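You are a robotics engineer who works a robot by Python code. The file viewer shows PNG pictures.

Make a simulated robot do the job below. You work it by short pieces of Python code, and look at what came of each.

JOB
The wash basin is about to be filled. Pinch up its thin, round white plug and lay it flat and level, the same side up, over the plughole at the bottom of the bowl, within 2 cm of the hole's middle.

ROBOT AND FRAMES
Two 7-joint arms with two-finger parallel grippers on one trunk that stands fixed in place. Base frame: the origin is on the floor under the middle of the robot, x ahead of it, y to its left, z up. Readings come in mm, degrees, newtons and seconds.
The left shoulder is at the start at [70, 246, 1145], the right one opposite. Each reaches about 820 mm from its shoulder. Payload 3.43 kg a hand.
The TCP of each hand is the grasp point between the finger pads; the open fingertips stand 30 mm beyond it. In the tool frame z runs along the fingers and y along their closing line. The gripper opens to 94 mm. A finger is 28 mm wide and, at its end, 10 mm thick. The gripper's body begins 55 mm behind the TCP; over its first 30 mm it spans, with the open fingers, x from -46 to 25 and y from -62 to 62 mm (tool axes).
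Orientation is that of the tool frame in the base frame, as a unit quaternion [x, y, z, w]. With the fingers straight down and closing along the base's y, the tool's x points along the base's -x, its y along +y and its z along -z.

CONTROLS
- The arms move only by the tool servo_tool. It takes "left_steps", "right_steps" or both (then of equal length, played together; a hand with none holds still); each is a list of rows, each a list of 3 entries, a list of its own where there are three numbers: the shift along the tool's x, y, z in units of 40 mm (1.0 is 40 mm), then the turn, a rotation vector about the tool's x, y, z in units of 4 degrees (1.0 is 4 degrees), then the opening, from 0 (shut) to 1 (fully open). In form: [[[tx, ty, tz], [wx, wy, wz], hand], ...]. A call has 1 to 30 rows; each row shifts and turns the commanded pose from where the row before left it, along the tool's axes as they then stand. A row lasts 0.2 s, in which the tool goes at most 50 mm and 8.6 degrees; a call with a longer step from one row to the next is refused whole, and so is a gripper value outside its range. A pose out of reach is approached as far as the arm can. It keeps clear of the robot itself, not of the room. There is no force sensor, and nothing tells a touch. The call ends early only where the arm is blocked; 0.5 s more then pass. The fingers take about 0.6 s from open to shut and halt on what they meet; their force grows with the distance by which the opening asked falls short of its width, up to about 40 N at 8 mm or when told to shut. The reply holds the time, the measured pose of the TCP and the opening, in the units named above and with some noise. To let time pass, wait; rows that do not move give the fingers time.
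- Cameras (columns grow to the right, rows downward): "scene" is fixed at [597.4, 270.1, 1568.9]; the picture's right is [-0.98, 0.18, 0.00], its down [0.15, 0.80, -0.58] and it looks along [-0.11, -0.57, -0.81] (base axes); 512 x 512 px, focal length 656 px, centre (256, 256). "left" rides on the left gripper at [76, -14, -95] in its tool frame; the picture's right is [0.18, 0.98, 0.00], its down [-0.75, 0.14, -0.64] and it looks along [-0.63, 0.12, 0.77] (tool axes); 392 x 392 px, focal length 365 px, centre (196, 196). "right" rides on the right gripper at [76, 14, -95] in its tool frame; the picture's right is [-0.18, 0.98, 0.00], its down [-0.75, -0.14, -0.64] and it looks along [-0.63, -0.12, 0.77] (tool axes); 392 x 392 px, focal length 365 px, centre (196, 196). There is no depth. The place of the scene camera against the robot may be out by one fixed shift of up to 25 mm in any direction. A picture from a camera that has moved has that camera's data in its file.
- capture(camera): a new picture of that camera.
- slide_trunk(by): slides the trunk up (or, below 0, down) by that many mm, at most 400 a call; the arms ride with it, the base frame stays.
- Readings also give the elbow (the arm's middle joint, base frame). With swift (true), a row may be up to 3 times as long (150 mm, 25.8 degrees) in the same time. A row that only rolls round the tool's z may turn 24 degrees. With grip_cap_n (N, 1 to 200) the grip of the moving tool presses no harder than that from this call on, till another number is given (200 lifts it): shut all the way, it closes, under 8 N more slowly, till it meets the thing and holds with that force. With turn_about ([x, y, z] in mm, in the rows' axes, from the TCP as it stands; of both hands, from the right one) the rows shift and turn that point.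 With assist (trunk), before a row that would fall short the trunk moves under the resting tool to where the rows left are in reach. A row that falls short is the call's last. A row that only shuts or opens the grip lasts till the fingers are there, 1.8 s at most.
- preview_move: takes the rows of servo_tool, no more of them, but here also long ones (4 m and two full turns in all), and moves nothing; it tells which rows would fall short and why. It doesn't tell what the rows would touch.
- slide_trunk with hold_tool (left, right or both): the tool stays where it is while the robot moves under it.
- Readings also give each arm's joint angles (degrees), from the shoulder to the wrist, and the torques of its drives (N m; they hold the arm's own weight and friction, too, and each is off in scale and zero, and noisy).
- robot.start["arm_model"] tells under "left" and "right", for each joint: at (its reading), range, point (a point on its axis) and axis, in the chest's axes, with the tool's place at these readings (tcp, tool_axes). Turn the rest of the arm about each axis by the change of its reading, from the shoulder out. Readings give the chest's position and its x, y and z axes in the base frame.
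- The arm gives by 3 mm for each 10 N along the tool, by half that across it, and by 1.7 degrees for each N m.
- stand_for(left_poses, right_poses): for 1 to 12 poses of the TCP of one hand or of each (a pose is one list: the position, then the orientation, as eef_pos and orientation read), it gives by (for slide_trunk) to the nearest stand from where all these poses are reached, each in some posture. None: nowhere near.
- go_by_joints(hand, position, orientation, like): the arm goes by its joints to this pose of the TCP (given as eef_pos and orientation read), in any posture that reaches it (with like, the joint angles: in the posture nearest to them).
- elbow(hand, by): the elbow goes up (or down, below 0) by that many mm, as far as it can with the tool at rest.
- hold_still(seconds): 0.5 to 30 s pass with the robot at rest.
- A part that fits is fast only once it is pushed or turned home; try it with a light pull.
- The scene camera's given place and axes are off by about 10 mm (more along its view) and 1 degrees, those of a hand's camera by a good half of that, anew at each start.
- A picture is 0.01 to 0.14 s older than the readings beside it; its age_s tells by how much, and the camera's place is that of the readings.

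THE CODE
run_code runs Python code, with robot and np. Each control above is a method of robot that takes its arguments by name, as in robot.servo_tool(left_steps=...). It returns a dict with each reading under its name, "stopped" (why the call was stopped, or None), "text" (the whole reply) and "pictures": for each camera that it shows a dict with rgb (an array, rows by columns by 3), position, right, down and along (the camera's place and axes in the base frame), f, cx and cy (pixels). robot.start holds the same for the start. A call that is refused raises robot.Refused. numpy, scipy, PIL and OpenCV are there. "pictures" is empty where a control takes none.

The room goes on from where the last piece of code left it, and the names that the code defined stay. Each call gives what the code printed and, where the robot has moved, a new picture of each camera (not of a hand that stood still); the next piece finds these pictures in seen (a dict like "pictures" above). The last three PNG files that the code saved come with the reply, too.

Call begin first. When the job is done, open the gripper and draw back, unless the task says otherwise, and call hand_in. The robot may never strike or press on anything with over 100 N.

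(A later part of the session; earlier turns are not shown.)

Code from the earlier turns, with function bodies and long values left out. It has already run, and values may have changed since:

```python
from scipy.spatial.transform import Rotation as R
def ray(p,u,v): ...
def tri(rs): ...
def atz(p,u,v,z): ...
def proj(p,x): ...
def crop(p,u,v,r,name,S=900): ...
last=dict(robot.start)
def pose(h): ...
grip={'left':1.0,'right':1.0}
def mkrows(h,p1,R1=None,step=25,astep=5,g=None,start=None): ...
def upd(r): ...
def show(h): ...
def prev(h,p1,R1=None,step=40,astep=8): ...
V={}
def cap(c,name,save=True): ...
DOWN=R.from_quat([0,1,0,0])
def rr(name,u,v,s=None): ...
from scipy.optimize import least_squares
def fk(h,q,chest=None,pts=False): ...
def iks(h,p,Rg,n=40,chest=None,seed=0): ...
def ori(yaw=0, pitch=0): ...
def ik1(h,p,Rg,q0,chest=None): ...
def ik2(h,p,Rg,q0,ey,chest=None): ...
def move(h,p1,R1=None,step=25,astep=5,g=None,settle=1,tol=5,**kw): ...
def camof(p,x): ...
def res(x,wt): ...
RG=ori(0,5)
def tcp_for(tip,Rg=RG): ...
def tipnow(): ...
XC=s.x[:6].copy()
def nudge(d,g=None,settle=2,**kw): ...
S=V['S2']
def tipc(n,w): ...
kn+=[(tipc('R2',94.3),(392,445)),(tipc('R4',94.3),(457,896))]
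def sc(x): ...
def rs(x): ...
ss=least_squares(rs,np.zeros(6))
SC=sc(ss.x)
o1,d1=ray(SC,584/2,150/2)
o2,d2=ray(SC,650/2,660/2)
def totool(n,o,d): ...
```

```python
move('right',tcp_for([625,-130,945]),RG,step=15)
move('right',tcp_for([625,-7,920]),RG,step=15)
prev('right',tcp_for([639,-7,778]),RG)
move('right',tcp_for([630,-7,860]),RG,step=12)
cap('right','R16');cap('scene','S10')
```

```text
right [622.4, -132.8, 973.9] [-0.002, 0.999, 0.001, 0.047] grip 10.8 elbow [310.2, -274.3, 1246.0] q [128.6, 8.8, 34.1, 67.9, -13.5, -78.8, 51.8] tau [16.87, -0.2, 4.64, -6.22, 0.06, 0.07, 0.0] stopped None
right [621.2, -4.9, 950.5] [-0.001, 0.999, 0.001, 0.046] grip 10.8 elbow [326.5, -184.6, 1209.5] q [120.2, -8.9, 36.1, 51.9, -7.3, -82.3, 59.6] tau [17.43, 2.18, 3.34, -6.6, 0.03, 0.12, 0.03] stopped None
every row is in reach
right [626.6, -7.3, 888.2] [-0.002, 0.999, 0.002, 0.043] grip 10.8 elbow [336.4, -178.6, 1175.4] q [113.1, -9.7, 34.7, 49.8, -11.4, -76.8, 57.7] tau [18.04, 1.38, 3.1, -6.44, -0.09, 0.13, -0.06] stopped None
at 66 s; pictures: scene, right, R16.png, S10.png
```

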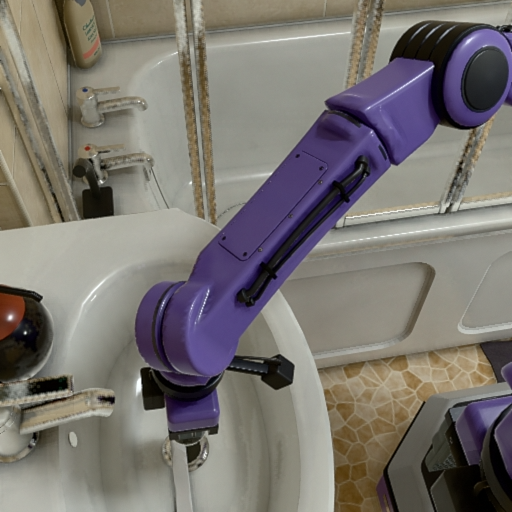

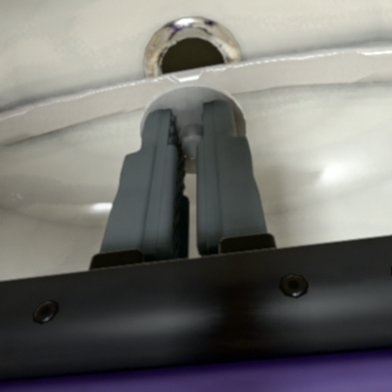

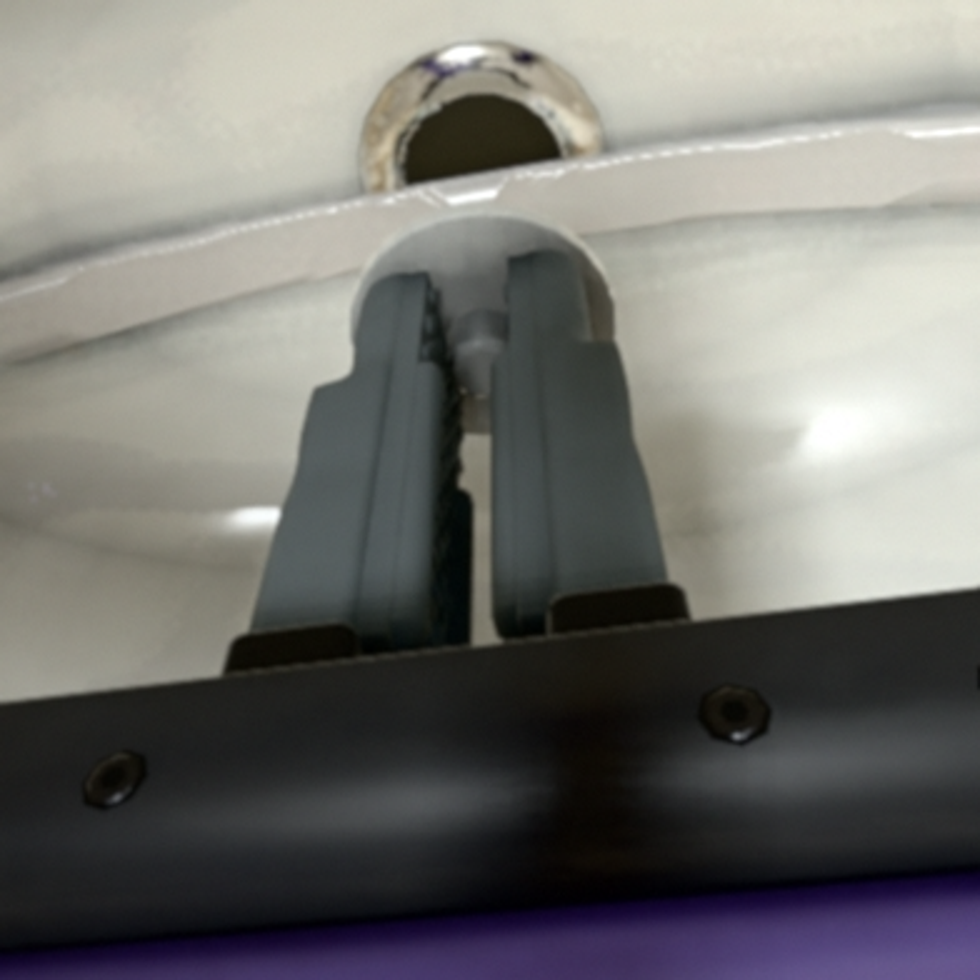

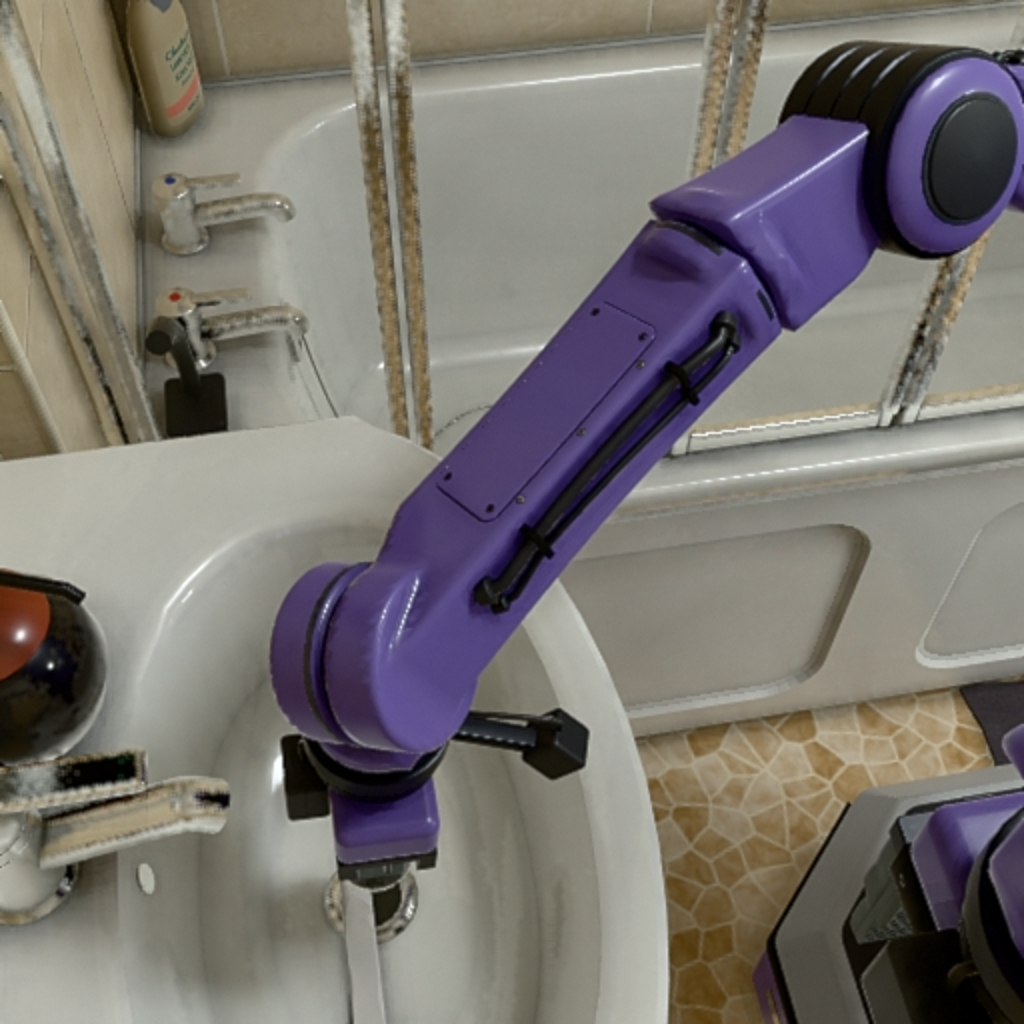

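```python
c=camof(V['R16'],XC);print('hole pred',proj(c,[639,-6.8,775.7])*2.5)
prev('left',[565,150,1030],ori(-60,0))
move('left',[565,150,1030],ori(-60,0),step=20)
move('right',tcp_for([642,-7,815]),RG,step=10,settle=2)
cap('right','R17');cap('left','L3');cap('scene','S11')
```

```text
hole pred [486.9 167.4]
every row is in reach
left [566.9, 149.0, 1027.6] [0.501, 0.865, -0.002, 0.0] grip 93.9 elbow [300.0, 357.4, 1218.3] q [123.3, 27.8, 63.0, 78.3, -26.1, -105.4, 15.8] tau [16.85, 0.18, 6.76, -3.78, 0.35, -0.1, 0.11] stopped None
right [638.6, -7.3, 845.9] [0.003, 0.999, -0.002, 0.04] grip 10.8 elbow [346.6, -169.4, 1133.7] q [105.1, -12.5, 32.5, 41.0, -11.9, -76.7, 56.1] tau [18.36, 0.67, 2.76, -6.37, 0.08, -0.03, 0.0] stopped None
at 71 s; pictures: scene, right, left, R17.png, L3.png, S11.png
```

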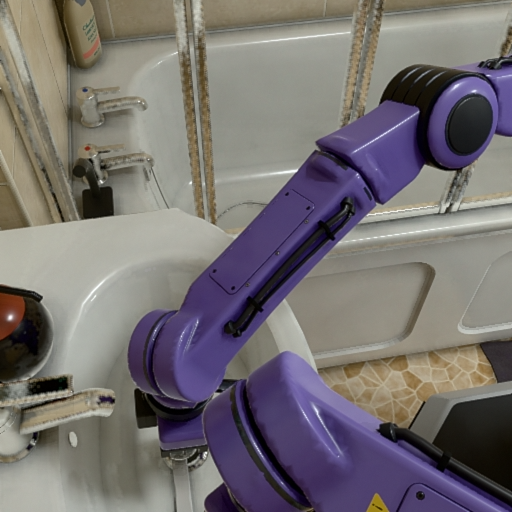

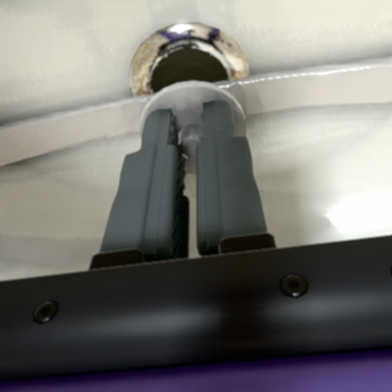

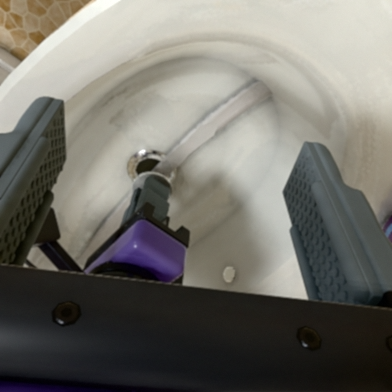

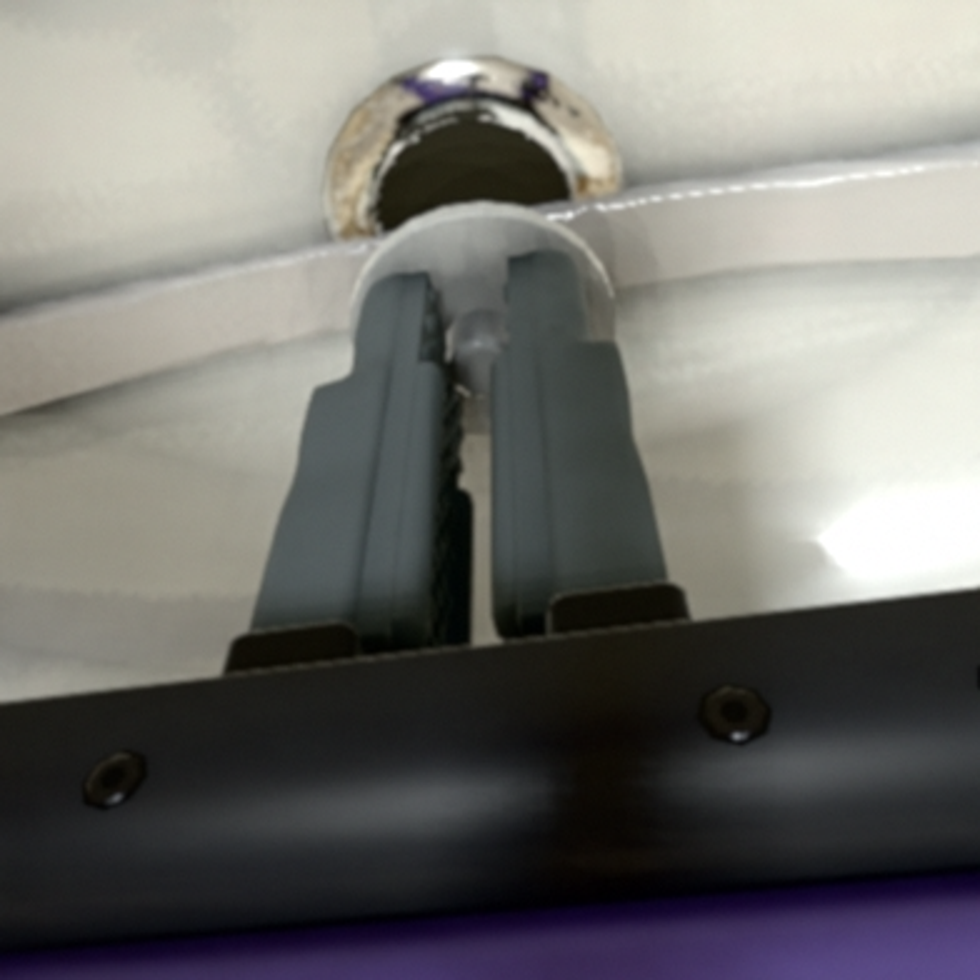

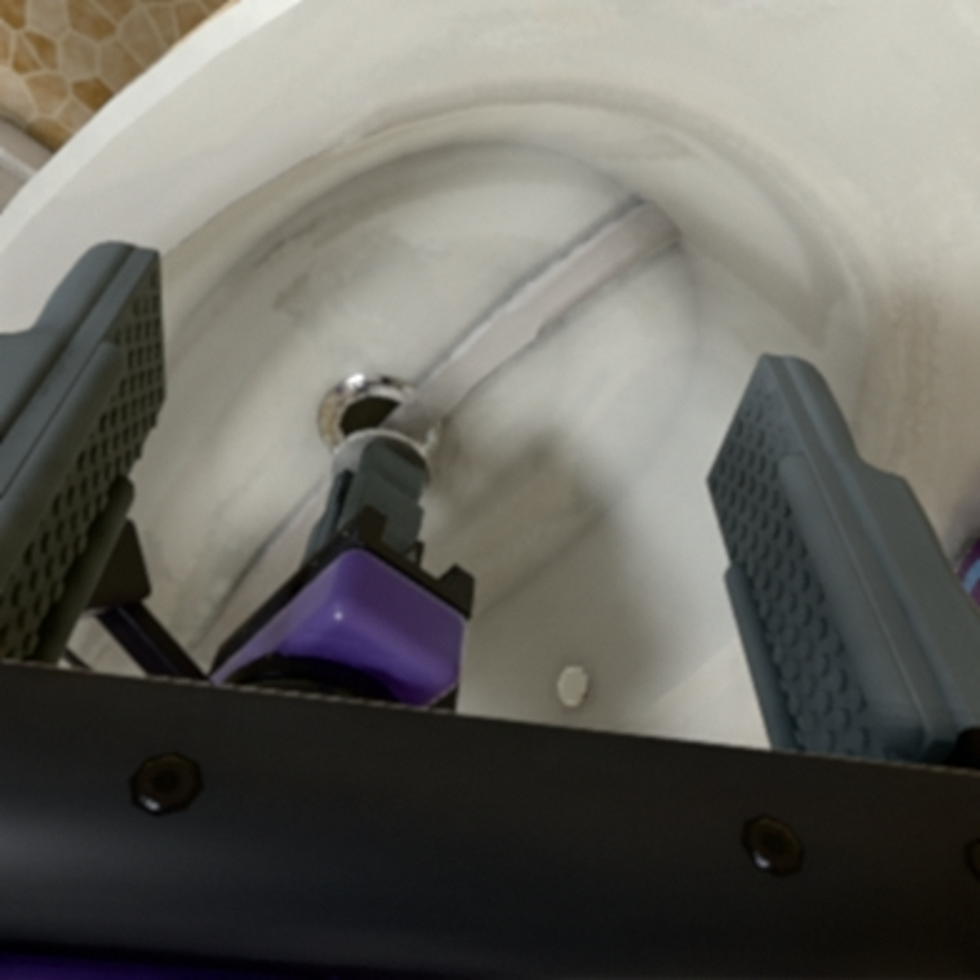

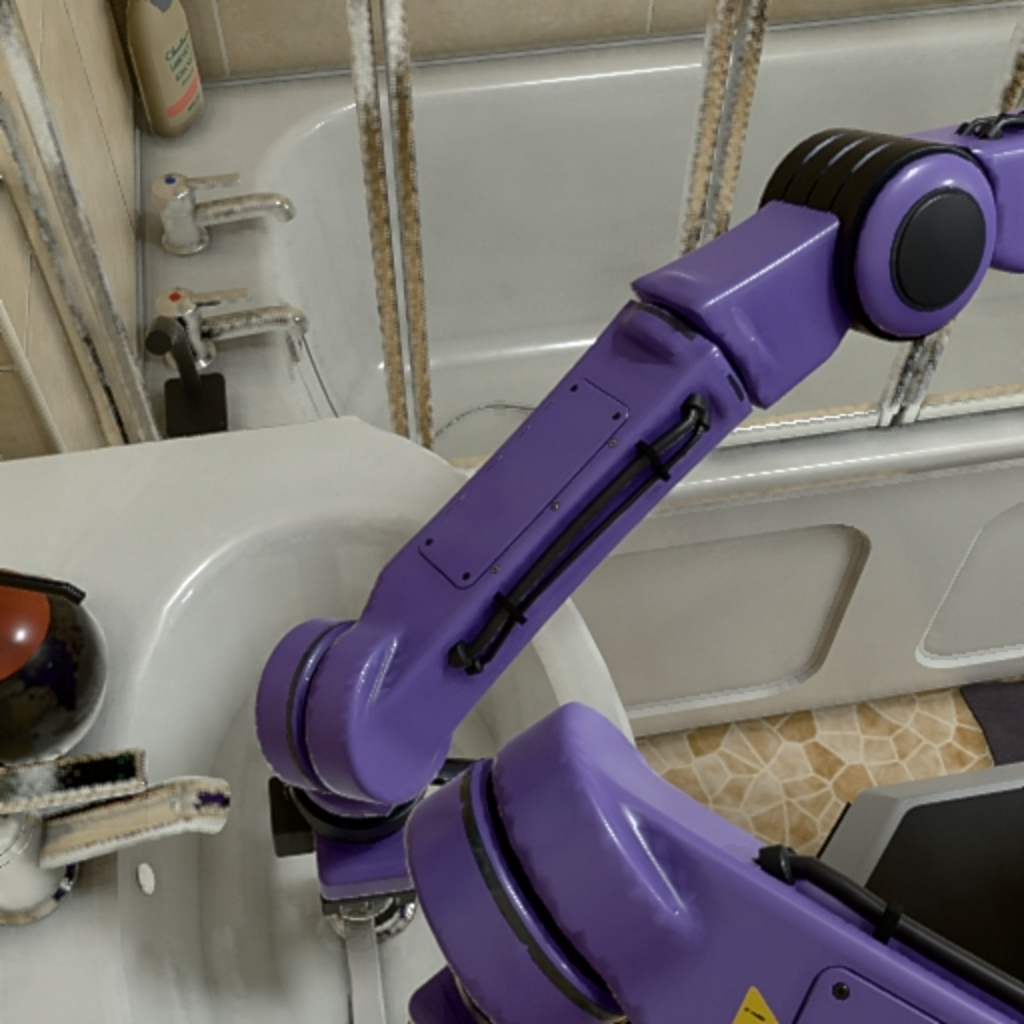

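```python
move('right',tcp_for([643,-7,802]),RG,step=5,settle=2)
base=last['right_joint torques'][0];z0=tipnow()[2]
for i in range(16):
    nudge([0,0,-1.5],settle=2)
    t=last['right_joint torques'][0];lag=tipnow()[2]-(z0-1.5*(i+1))
    if t<base-1.5 or lag>3: print('touch',i,lag);break
cap('right','R18');cap('left','L4',False);crop(V['L4'],150,170,50,'a.png')
```

```text
right [642.2, -7.6, 832.6] [-0.001, 0.999, 0.0, 0.045] grip 10.8 elbow [346.4, -167.0, 1123.1] q [103.3, -12.7, 31.8, 40.2, -12.8, -74.6, 54.8] tau [18.33, 0.87, 3.09, -6.24, -0.07, 0.04, -0.03] stopped None
tip [644.   -7.2 800.6] grip 10.8 tau [18.39, 0.43, 3.01, -6.22, 0.01, 0.07, -0.01] None
tip [644.5  -7.3 799. ] grip 10.8 tau [18.49, 0.32, 2.76, -6.32, -0.01, 0.08, -0.01] None
tip [644.8  -6.6 797.5] grip 10.8 tau [18.34, 0.49, 2.75, -6.26, 0.03, 0.03, -0.02] None
tip [645.4  -6.6 795.8] grip 10.8 tau [18.17, 0.37, 2.9, -6.33, 0.03, 0.08, 0.0] None
tip [645.4  -7.1 793.8] grip 10.8 tau [18.34, 0.26, 2.63, -6.39, -0.03, 0.12, -0.03] None
tip [646.4  -6.5 791.5] grip 10.8 tau [18.25, 0.21, 2.74, -6.21, 0.0, 0.08, -0.04] None
tip [644.3  -6.2 791.3] grip 10.8 tau [18.53, 1.05, 2.73, -5.73, 0.04, 0.03, -0.03] None
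tip [644.3  -6.1 791.2] grip 10.8 tau [17.16, 0.57, 2.55, -5.53, 0.04, -0.02, -0.02] None
tip [644.3  -6.2 791. ] grip 10.8 tau [15.68, 0.02, 2.19, -4.62, 0.06, 0.03, -0.03] None
touch 8 1.8000595121682181
at 79 s; pictures: scene, right, R18.png, a.png
```

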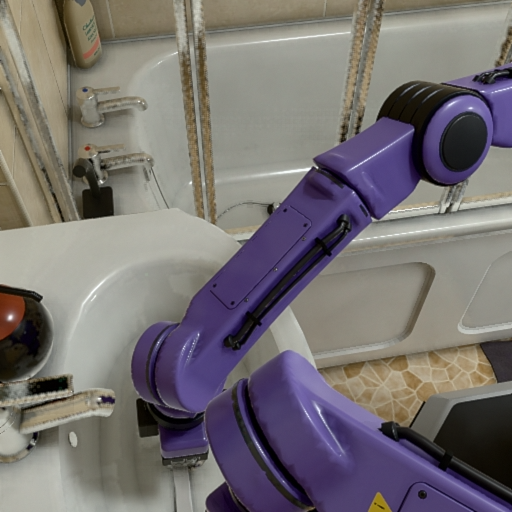

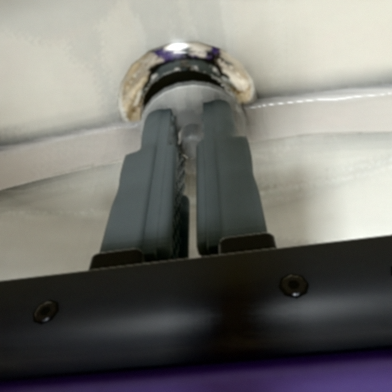

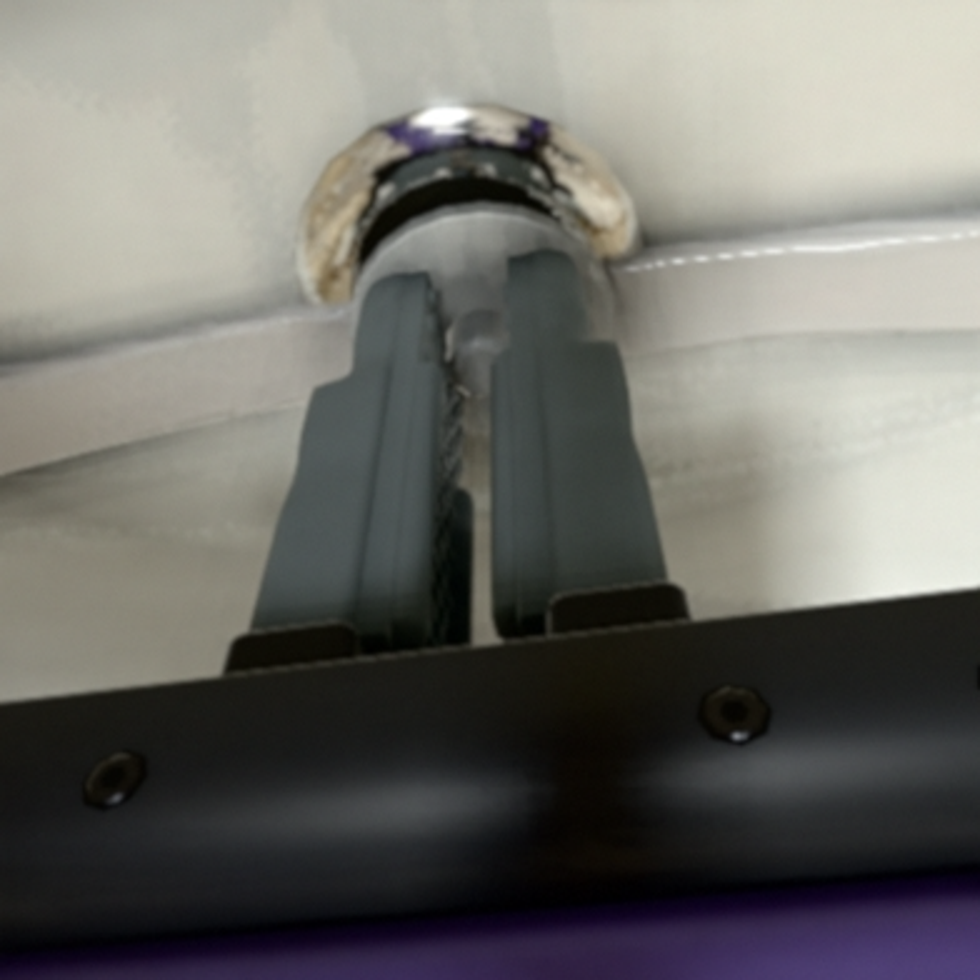

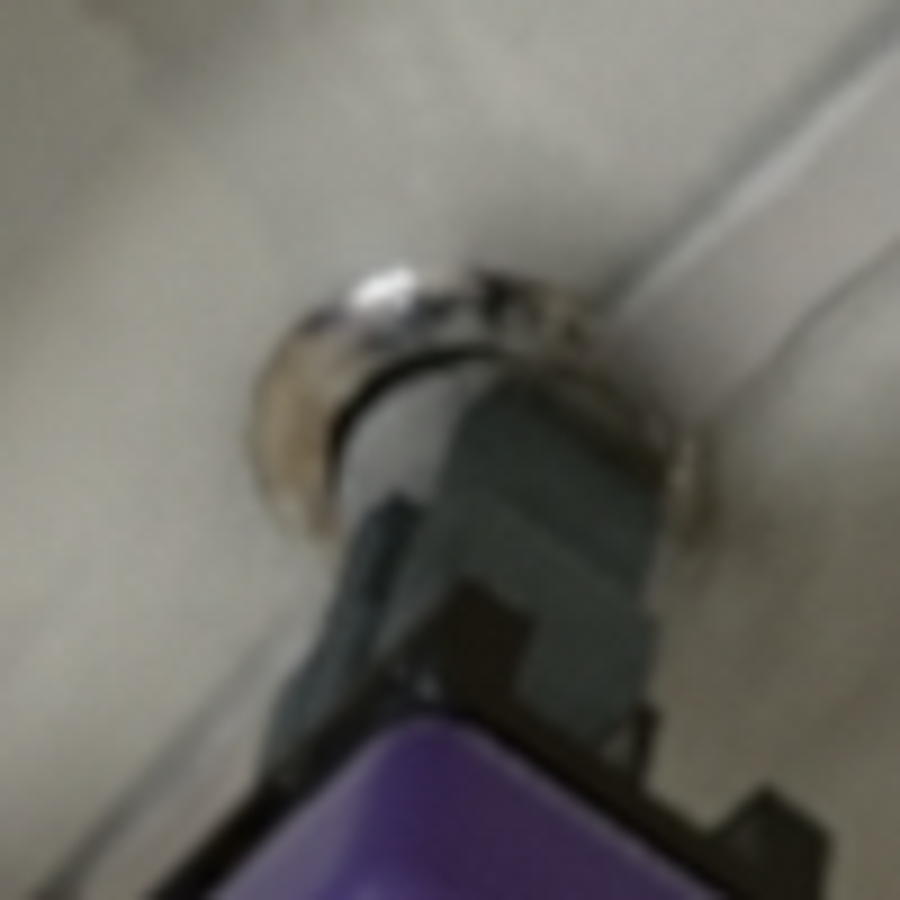

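```python
nudge([0,0,2.5],settle=2)
rows=[[[0,0,0],[0,0,0],g] for g in (0.10,0.15,0.2,0.25,0.3,0.3,0.3)]
r=upd(robot.servo_tool(right_steps=rows));grip['right']=0.3;show('right')
cap('right','R19')
move('right',tcp_for([642,-7,822]),RG,step=6,settle=2)
cap('right','R20');cap('left','L5',False);crop(V['L5'],150,170,50,'a.png')
```

```text
tip [644.4  -6.1 791.1] grip 10.8 tau [18.24, 0.53, 2.63, -5.31, 0.1, 0.06, 0.03] None
right [641.8, -6.6, 821.7] [-0.002, 0.999, 0.0, 0.045] grip 27.8 elbow [348.5, -166.5, 1116.3] q [101.7, -13.2, 31.3, 38.9, -12.9, -74.1, 54.2] tau [18.39, 1.12, 2.4, -6.12, -0.09, 0.03, -0.02] stopped None
right [638.0, -7.6, 850.0] [0.003, 0.999, 0.0, 0.046] grip 27.8 elbow [343.9, -168.9, 1140.0] q [106.5, -12.2, 31.9, 42.9, -11.5, -75.2, 55.8] tau [18.89, 1.54, 3.08, -5.89, 0.08, -0.04, 0.03] stopped None
at 83 s; pictures: scene, right, R19.png, R20.png, a.png
```

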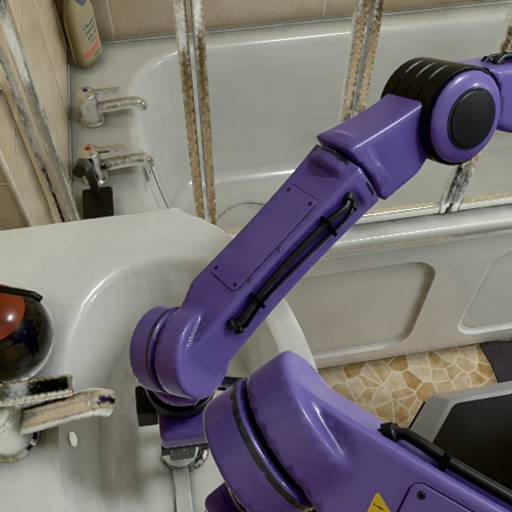

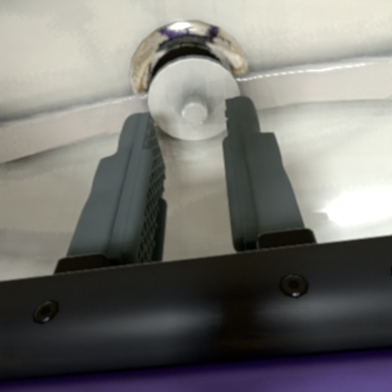

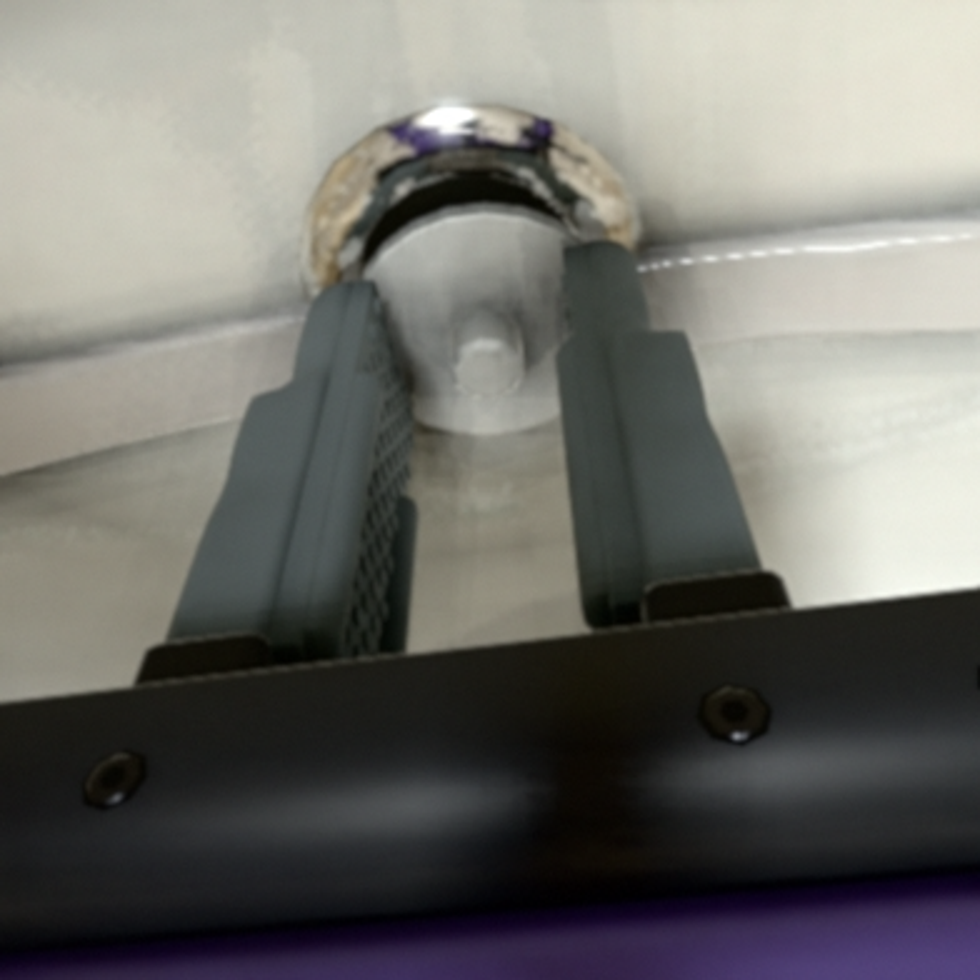

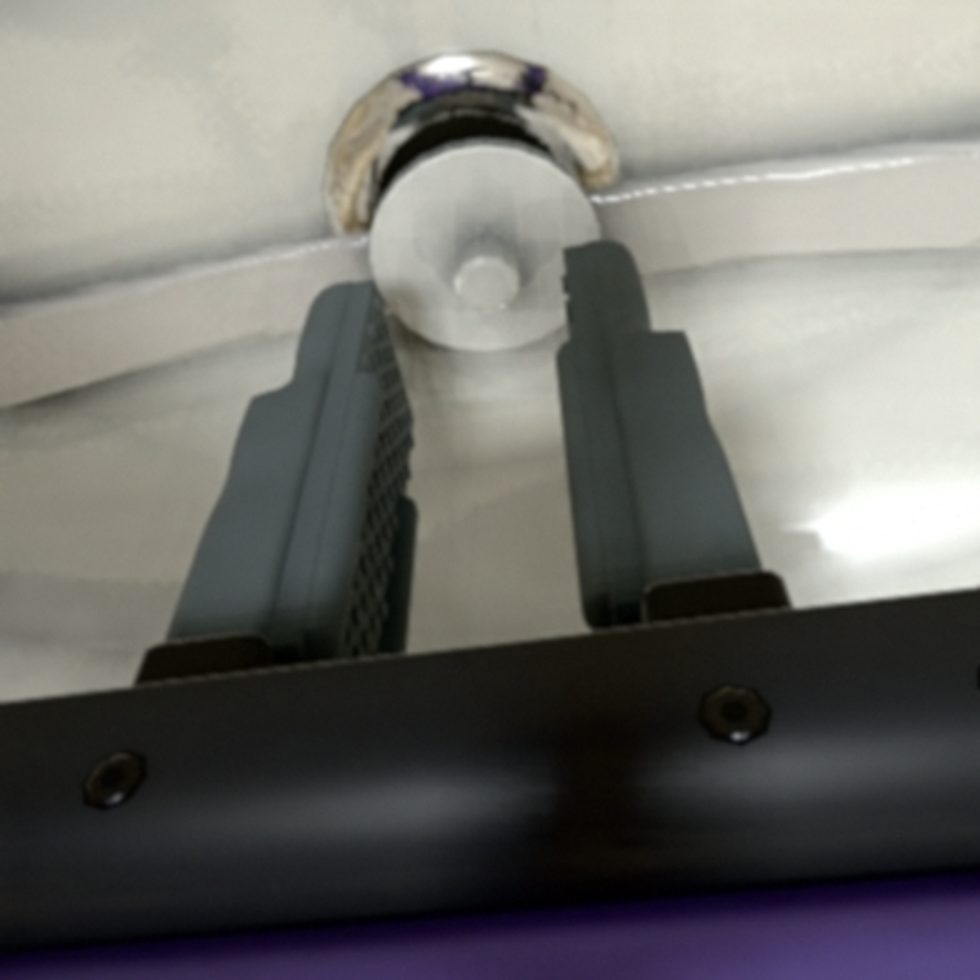

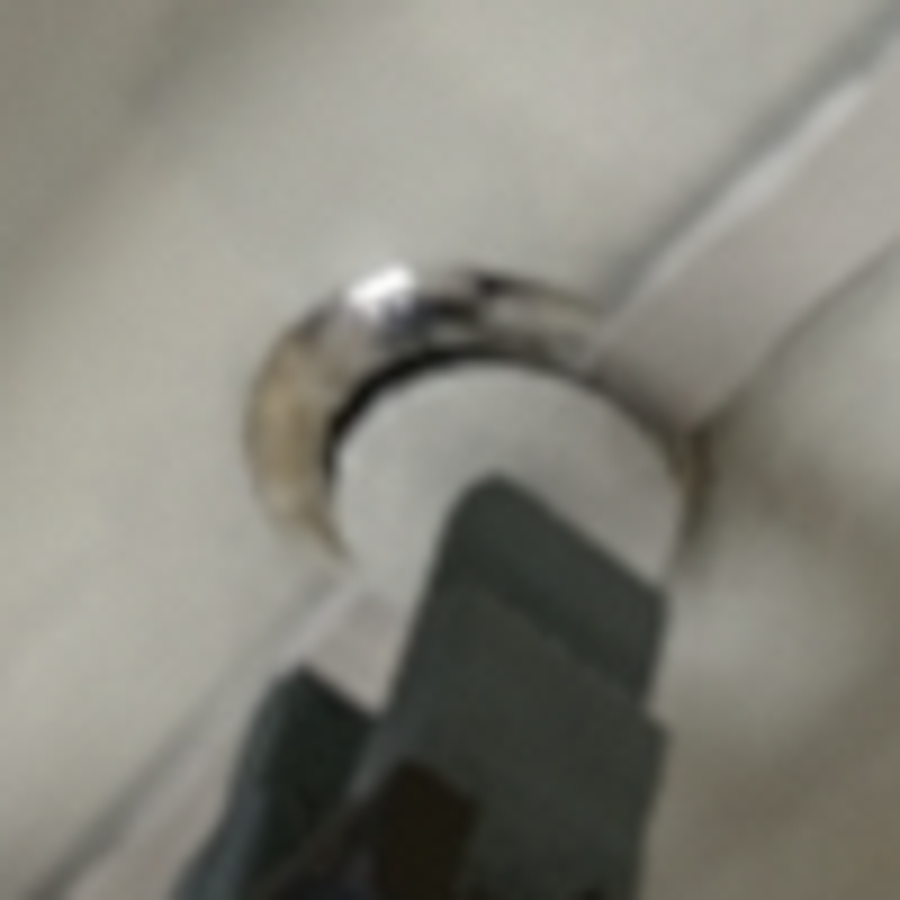

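```python
move('left',[450,230,1110],ori(0,0),step=25)
move('right',tcp_for([628,-7,880]),RG,step=12)
move('right',[590,-15,930],DOWN,g=1.0,step=15,settle=3);cap('right','R21',False)
move('right',[595,-75,925],ori(65,0),settle=2);cap('right','R22',False)
move('right',[590,-15,935],ori(0,0))
move('right',[585,25,935],ori(-45,0),settle=2);cap('right','R23',False)
for n in('R21','R22','R23'):
    uv=proj(camof(V[n],XC),[644,-6,786]).round().astype(int);V[n]['cc']=uv;print(n,uv);crop(V[n],uv[0],uv[1],50,n+'c.png',1000)
```

```text
left [447.9, 227.8, 1112.3] [-0.001, 1.0, -0.001, 0.0] grip 93.9 elbow [178.7, 426.2, 1284.0] q [156.9, 42.5, 43.5, 102.8, -11.3, -108.7, 75.1] tau [12.06, -3.74, 5.53, -4.88, 0.32, -0.04, 0.1] stopped None
right [627.2, -7.1, 911.2] [-0.002, 0.999, 0.0, 0.044] grip 27.8 elbow [337.5, -182.3, 1183.5] q [115.2, -9.1, 36.2, 49.9, -10.7, -79.7, 58.8] tau [18.43, 1.53, 3.57, -6.53, 0.11, -0.04, 0.02] stopped None
right [588.5, -15.4, 931.4] [0.0, 1.0, 0.002, -0.001] grip 94.0 elbow [325.5, -201.7, 1212.3] q [121.9, -5.4, 37.5, 60.4, -7.0, -82.0, 61.1] tau [16.87, 1.71, 4.0, -6.34, 0.12, -0.09, -0.01] stopped None
right [595.6, -73.9, 922.7] [-0.536, 0.844, 0.003, -0.002] grip 94.0 elbow [337.3, -267.8, 1202.6] q [117.5, 8.7, 48.0, 66.7, -23.2, -85.1, 0.2] tau [17.28, 1.27, 5.87, -4.74, -0.04, -0.06, -0.06] stopped None
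right [589.4, -16.7, 934.1] [-0.001, 1.0, -0.002, 0.002] grip 94.0 elbow [322.2, -198.5, 1218.7] q [122.4, -5.6, 37.1, 60.5, -6.7, -82.1, 61.1] tau [17.65, 1.99, 3.7, -6.11, 0.05, 0.02, 0.03] stopped None
right [585.4, 26.6, 936.0] [0.383, 0.924, 0.0, 0.0] grip 94.0 elbow [314.7, -154.7, 1210.8] q [122.5, -15.5, 30.0, 53.4, 5.6, -83.6, 104.6] tau [16.7, 2.94, 2.07, -7.04, 0.16, 0.01, 0.01] stopped None
R21 [219 119]
R22 [193 159]
R23 [233 124]
at 98 s; pictures: scene, right, left, R21c.png, R22c.png, R23c.png
```

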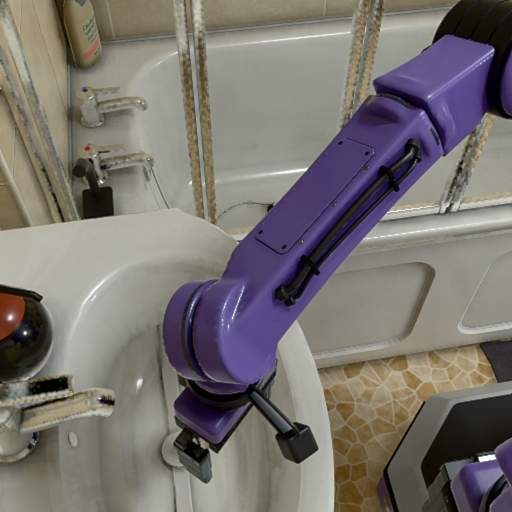

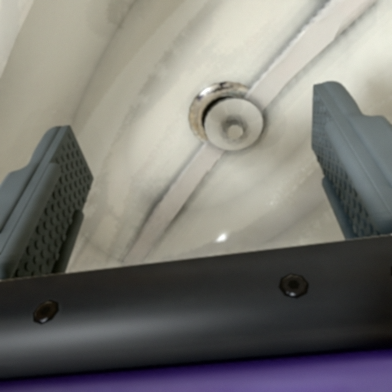

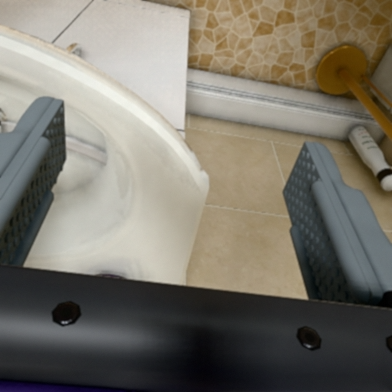

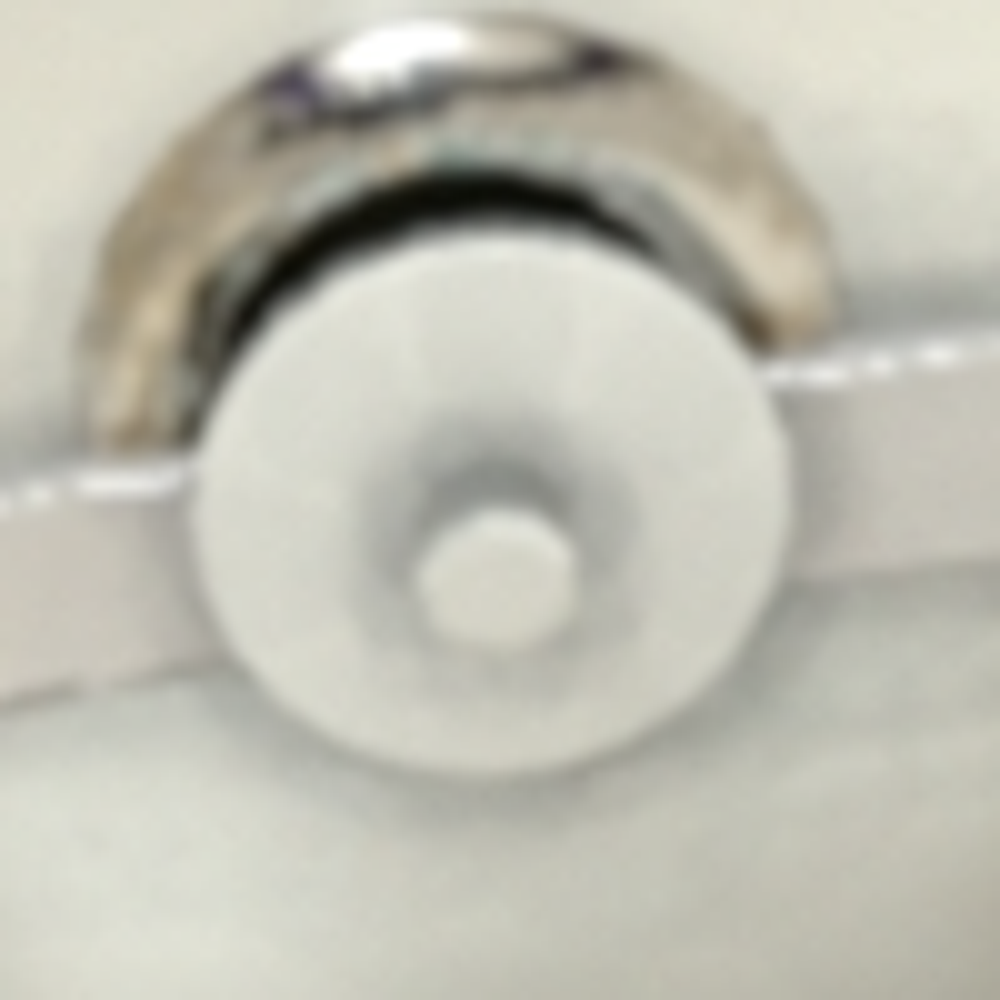

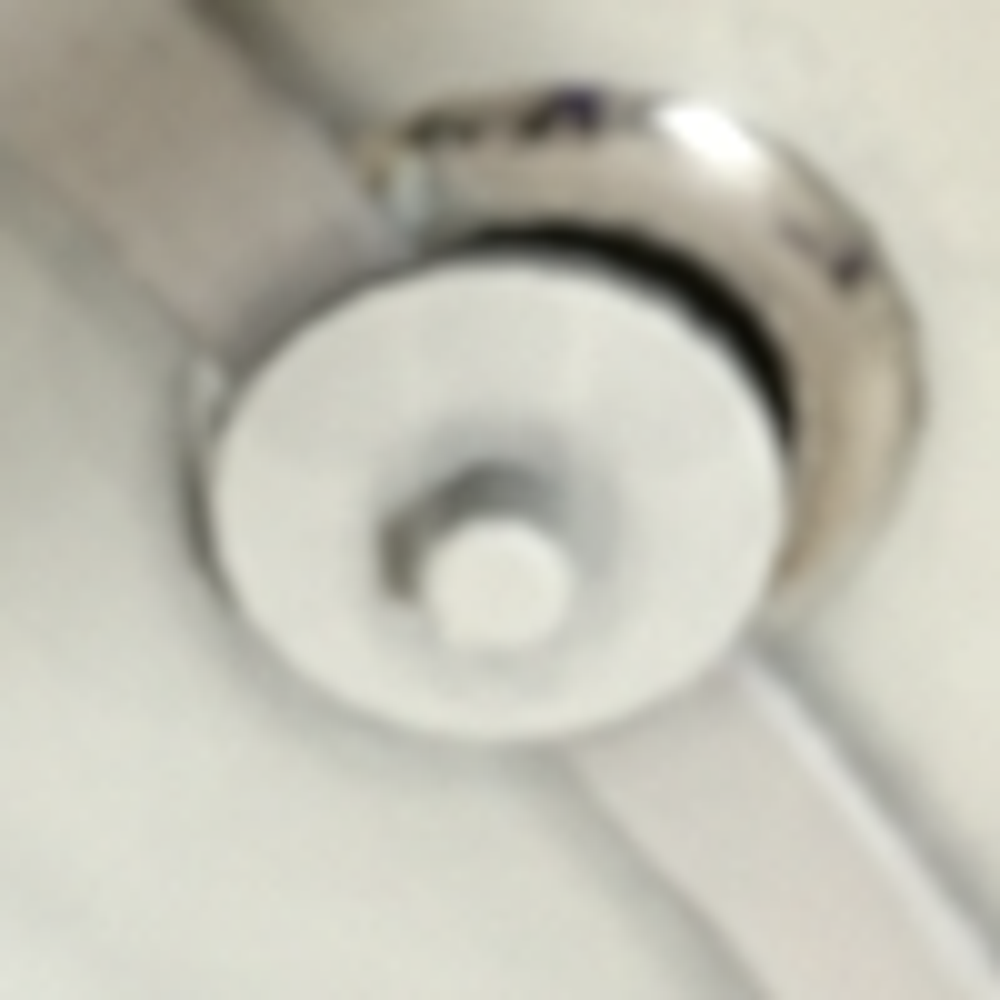

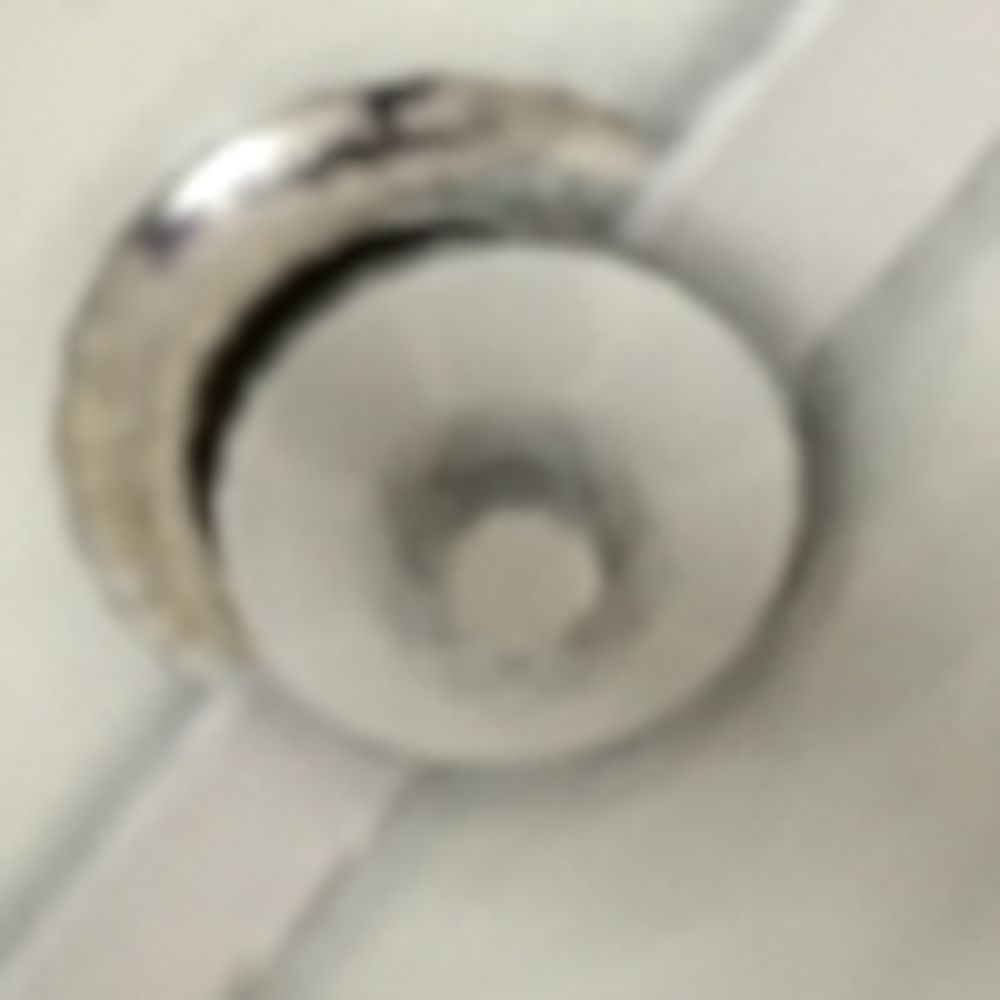

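```python
def rc(n,u,v):
    c=V[n]['cc'];return ray(camof(V[n],XC),c[0]-50+u/10,c[1]-50+v/10)
d,e1=tri([rc('R21',493,503),rc('R22',498,500),rc('R23',507,503)])
k,e2=tri([rc('R21',497,580),rc('R22',497,587),rc('R23',520,582)])
print('disc',d,e1,'knob',k,e2,'tilt',np.degrees(np.arctan2(np.linalg.norm((k-d)[:2]),(k-d)[2])),'offset',d[:2]-np.array([638.9,-6.8]))
move('right',[560,-20,1010],ori(-20,0))
move('right',[480,-170,1060],DOWN)
upd(robot.hold_still(seconds=2))
cap('scene','S12');crop(V['S12'],184,448,45,'a.png')
```

```text
disc [644.4  -6.3 786.2] [0.4430793691269368, 0.47509972924611954, 0.5107542404021815] knob [644.4  -6.4 797.8] [0.5969768093166876, 0.45714063719612735, 0.6025145276627232] tilt 0.9341544346873487 offset [5.5 0.5]
right [560.5, -20.5, 1009.8] [0.175, 0.985, -0.002, 0.002] grip 94.0 elbow [292.3, -209.7, 1270.4] q [134.6, -3.8, 37.1, 67.7, 1.1, -87.3, 83.2] tau [15.35, 2.81, 3.29, -6.66, 0.15, -0.12, 0.02] stopped None
right [480.8, -169.4, 1058.4] [0.0, 1.0, 0.001, -0.003] grip 94.0 elbow [206.8, -349.1, 1321.9] q [154.9, 24.5, 33.8, 99.8, -8.8, -87.8, 62.0] tau [12.1, -1.04, 5.37, -5.54, -0.01, 0.06, -0.07] stopped None
at 104 s; pictures: scene, right, S12.png, a.png
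```

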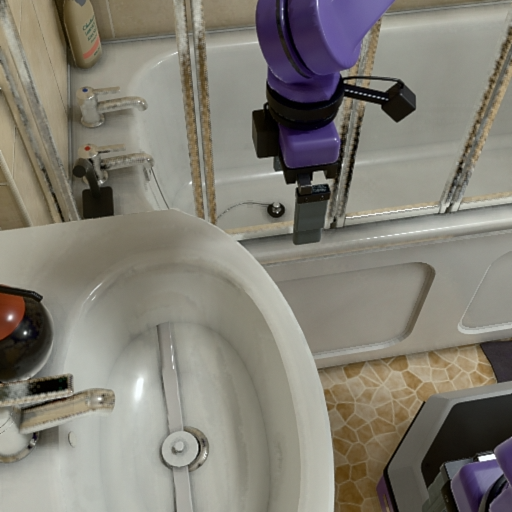

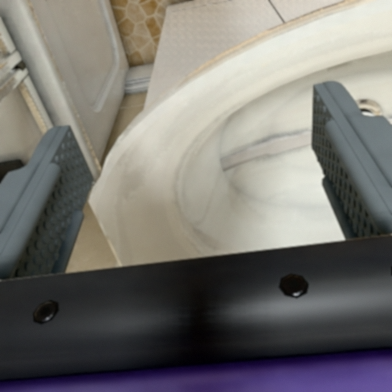

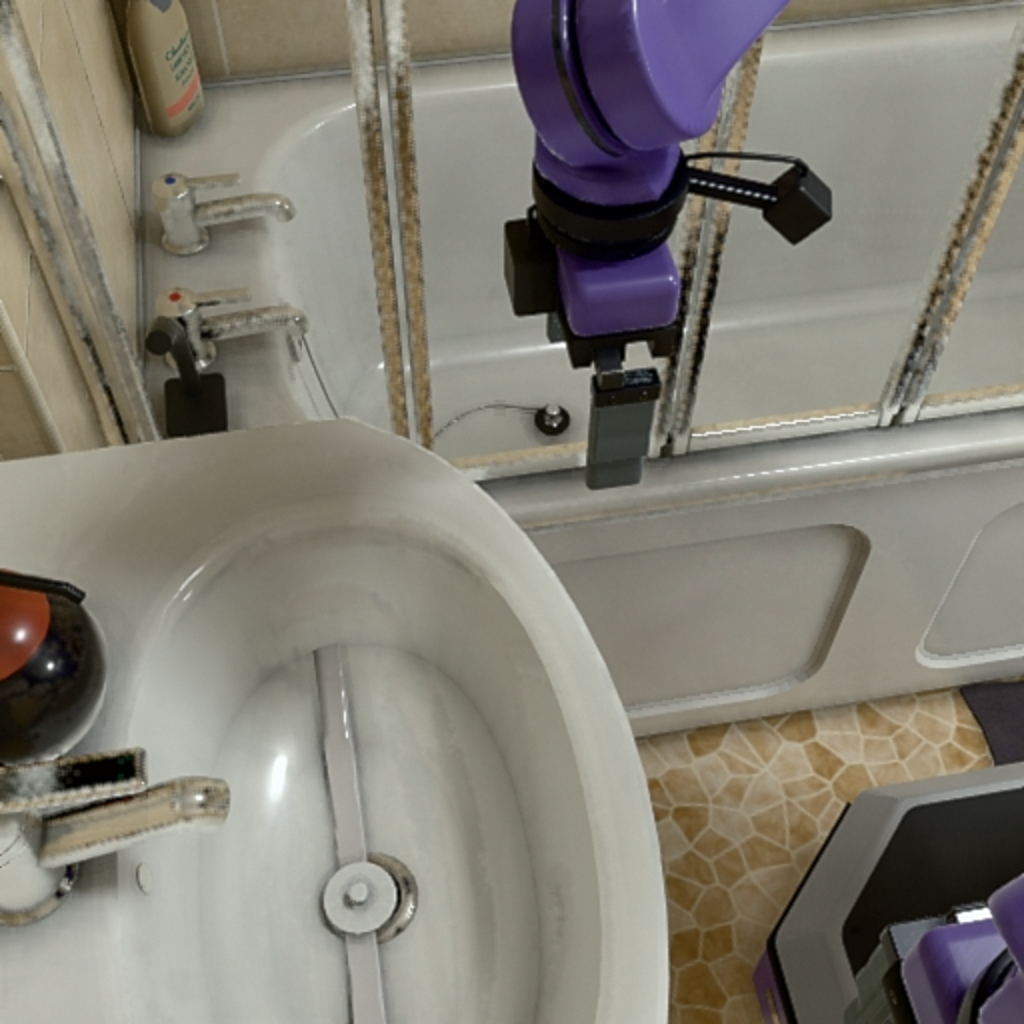

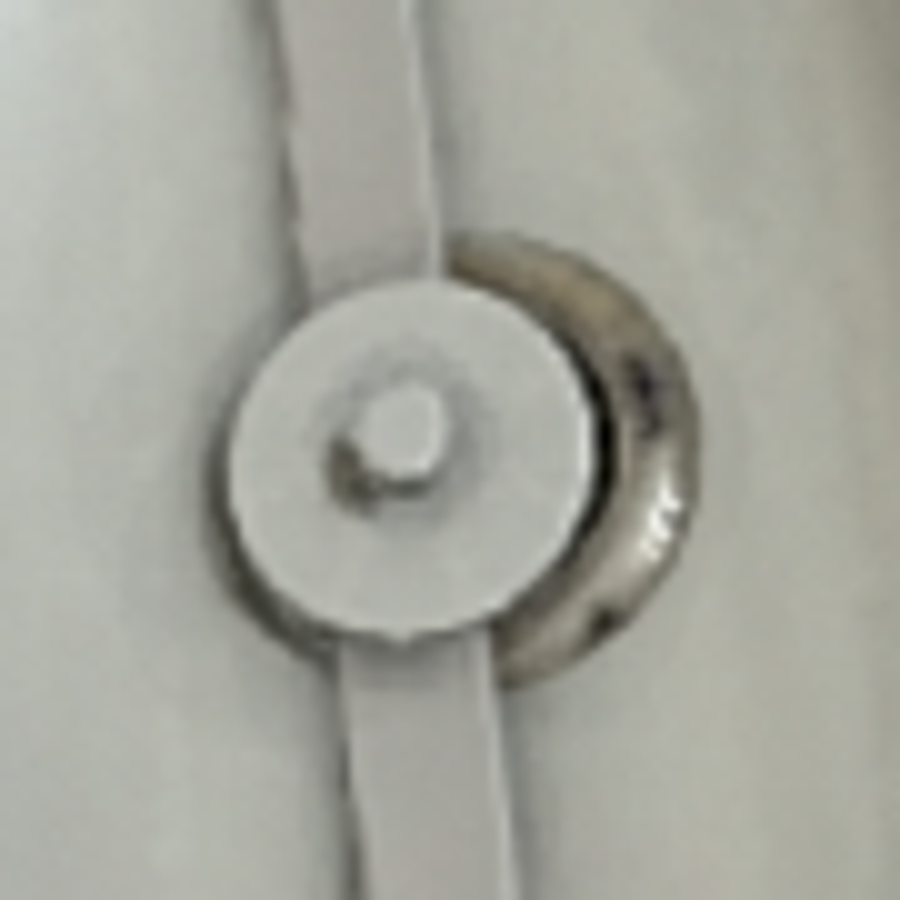

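Request:
hand_in()

```text
Handed in.
```

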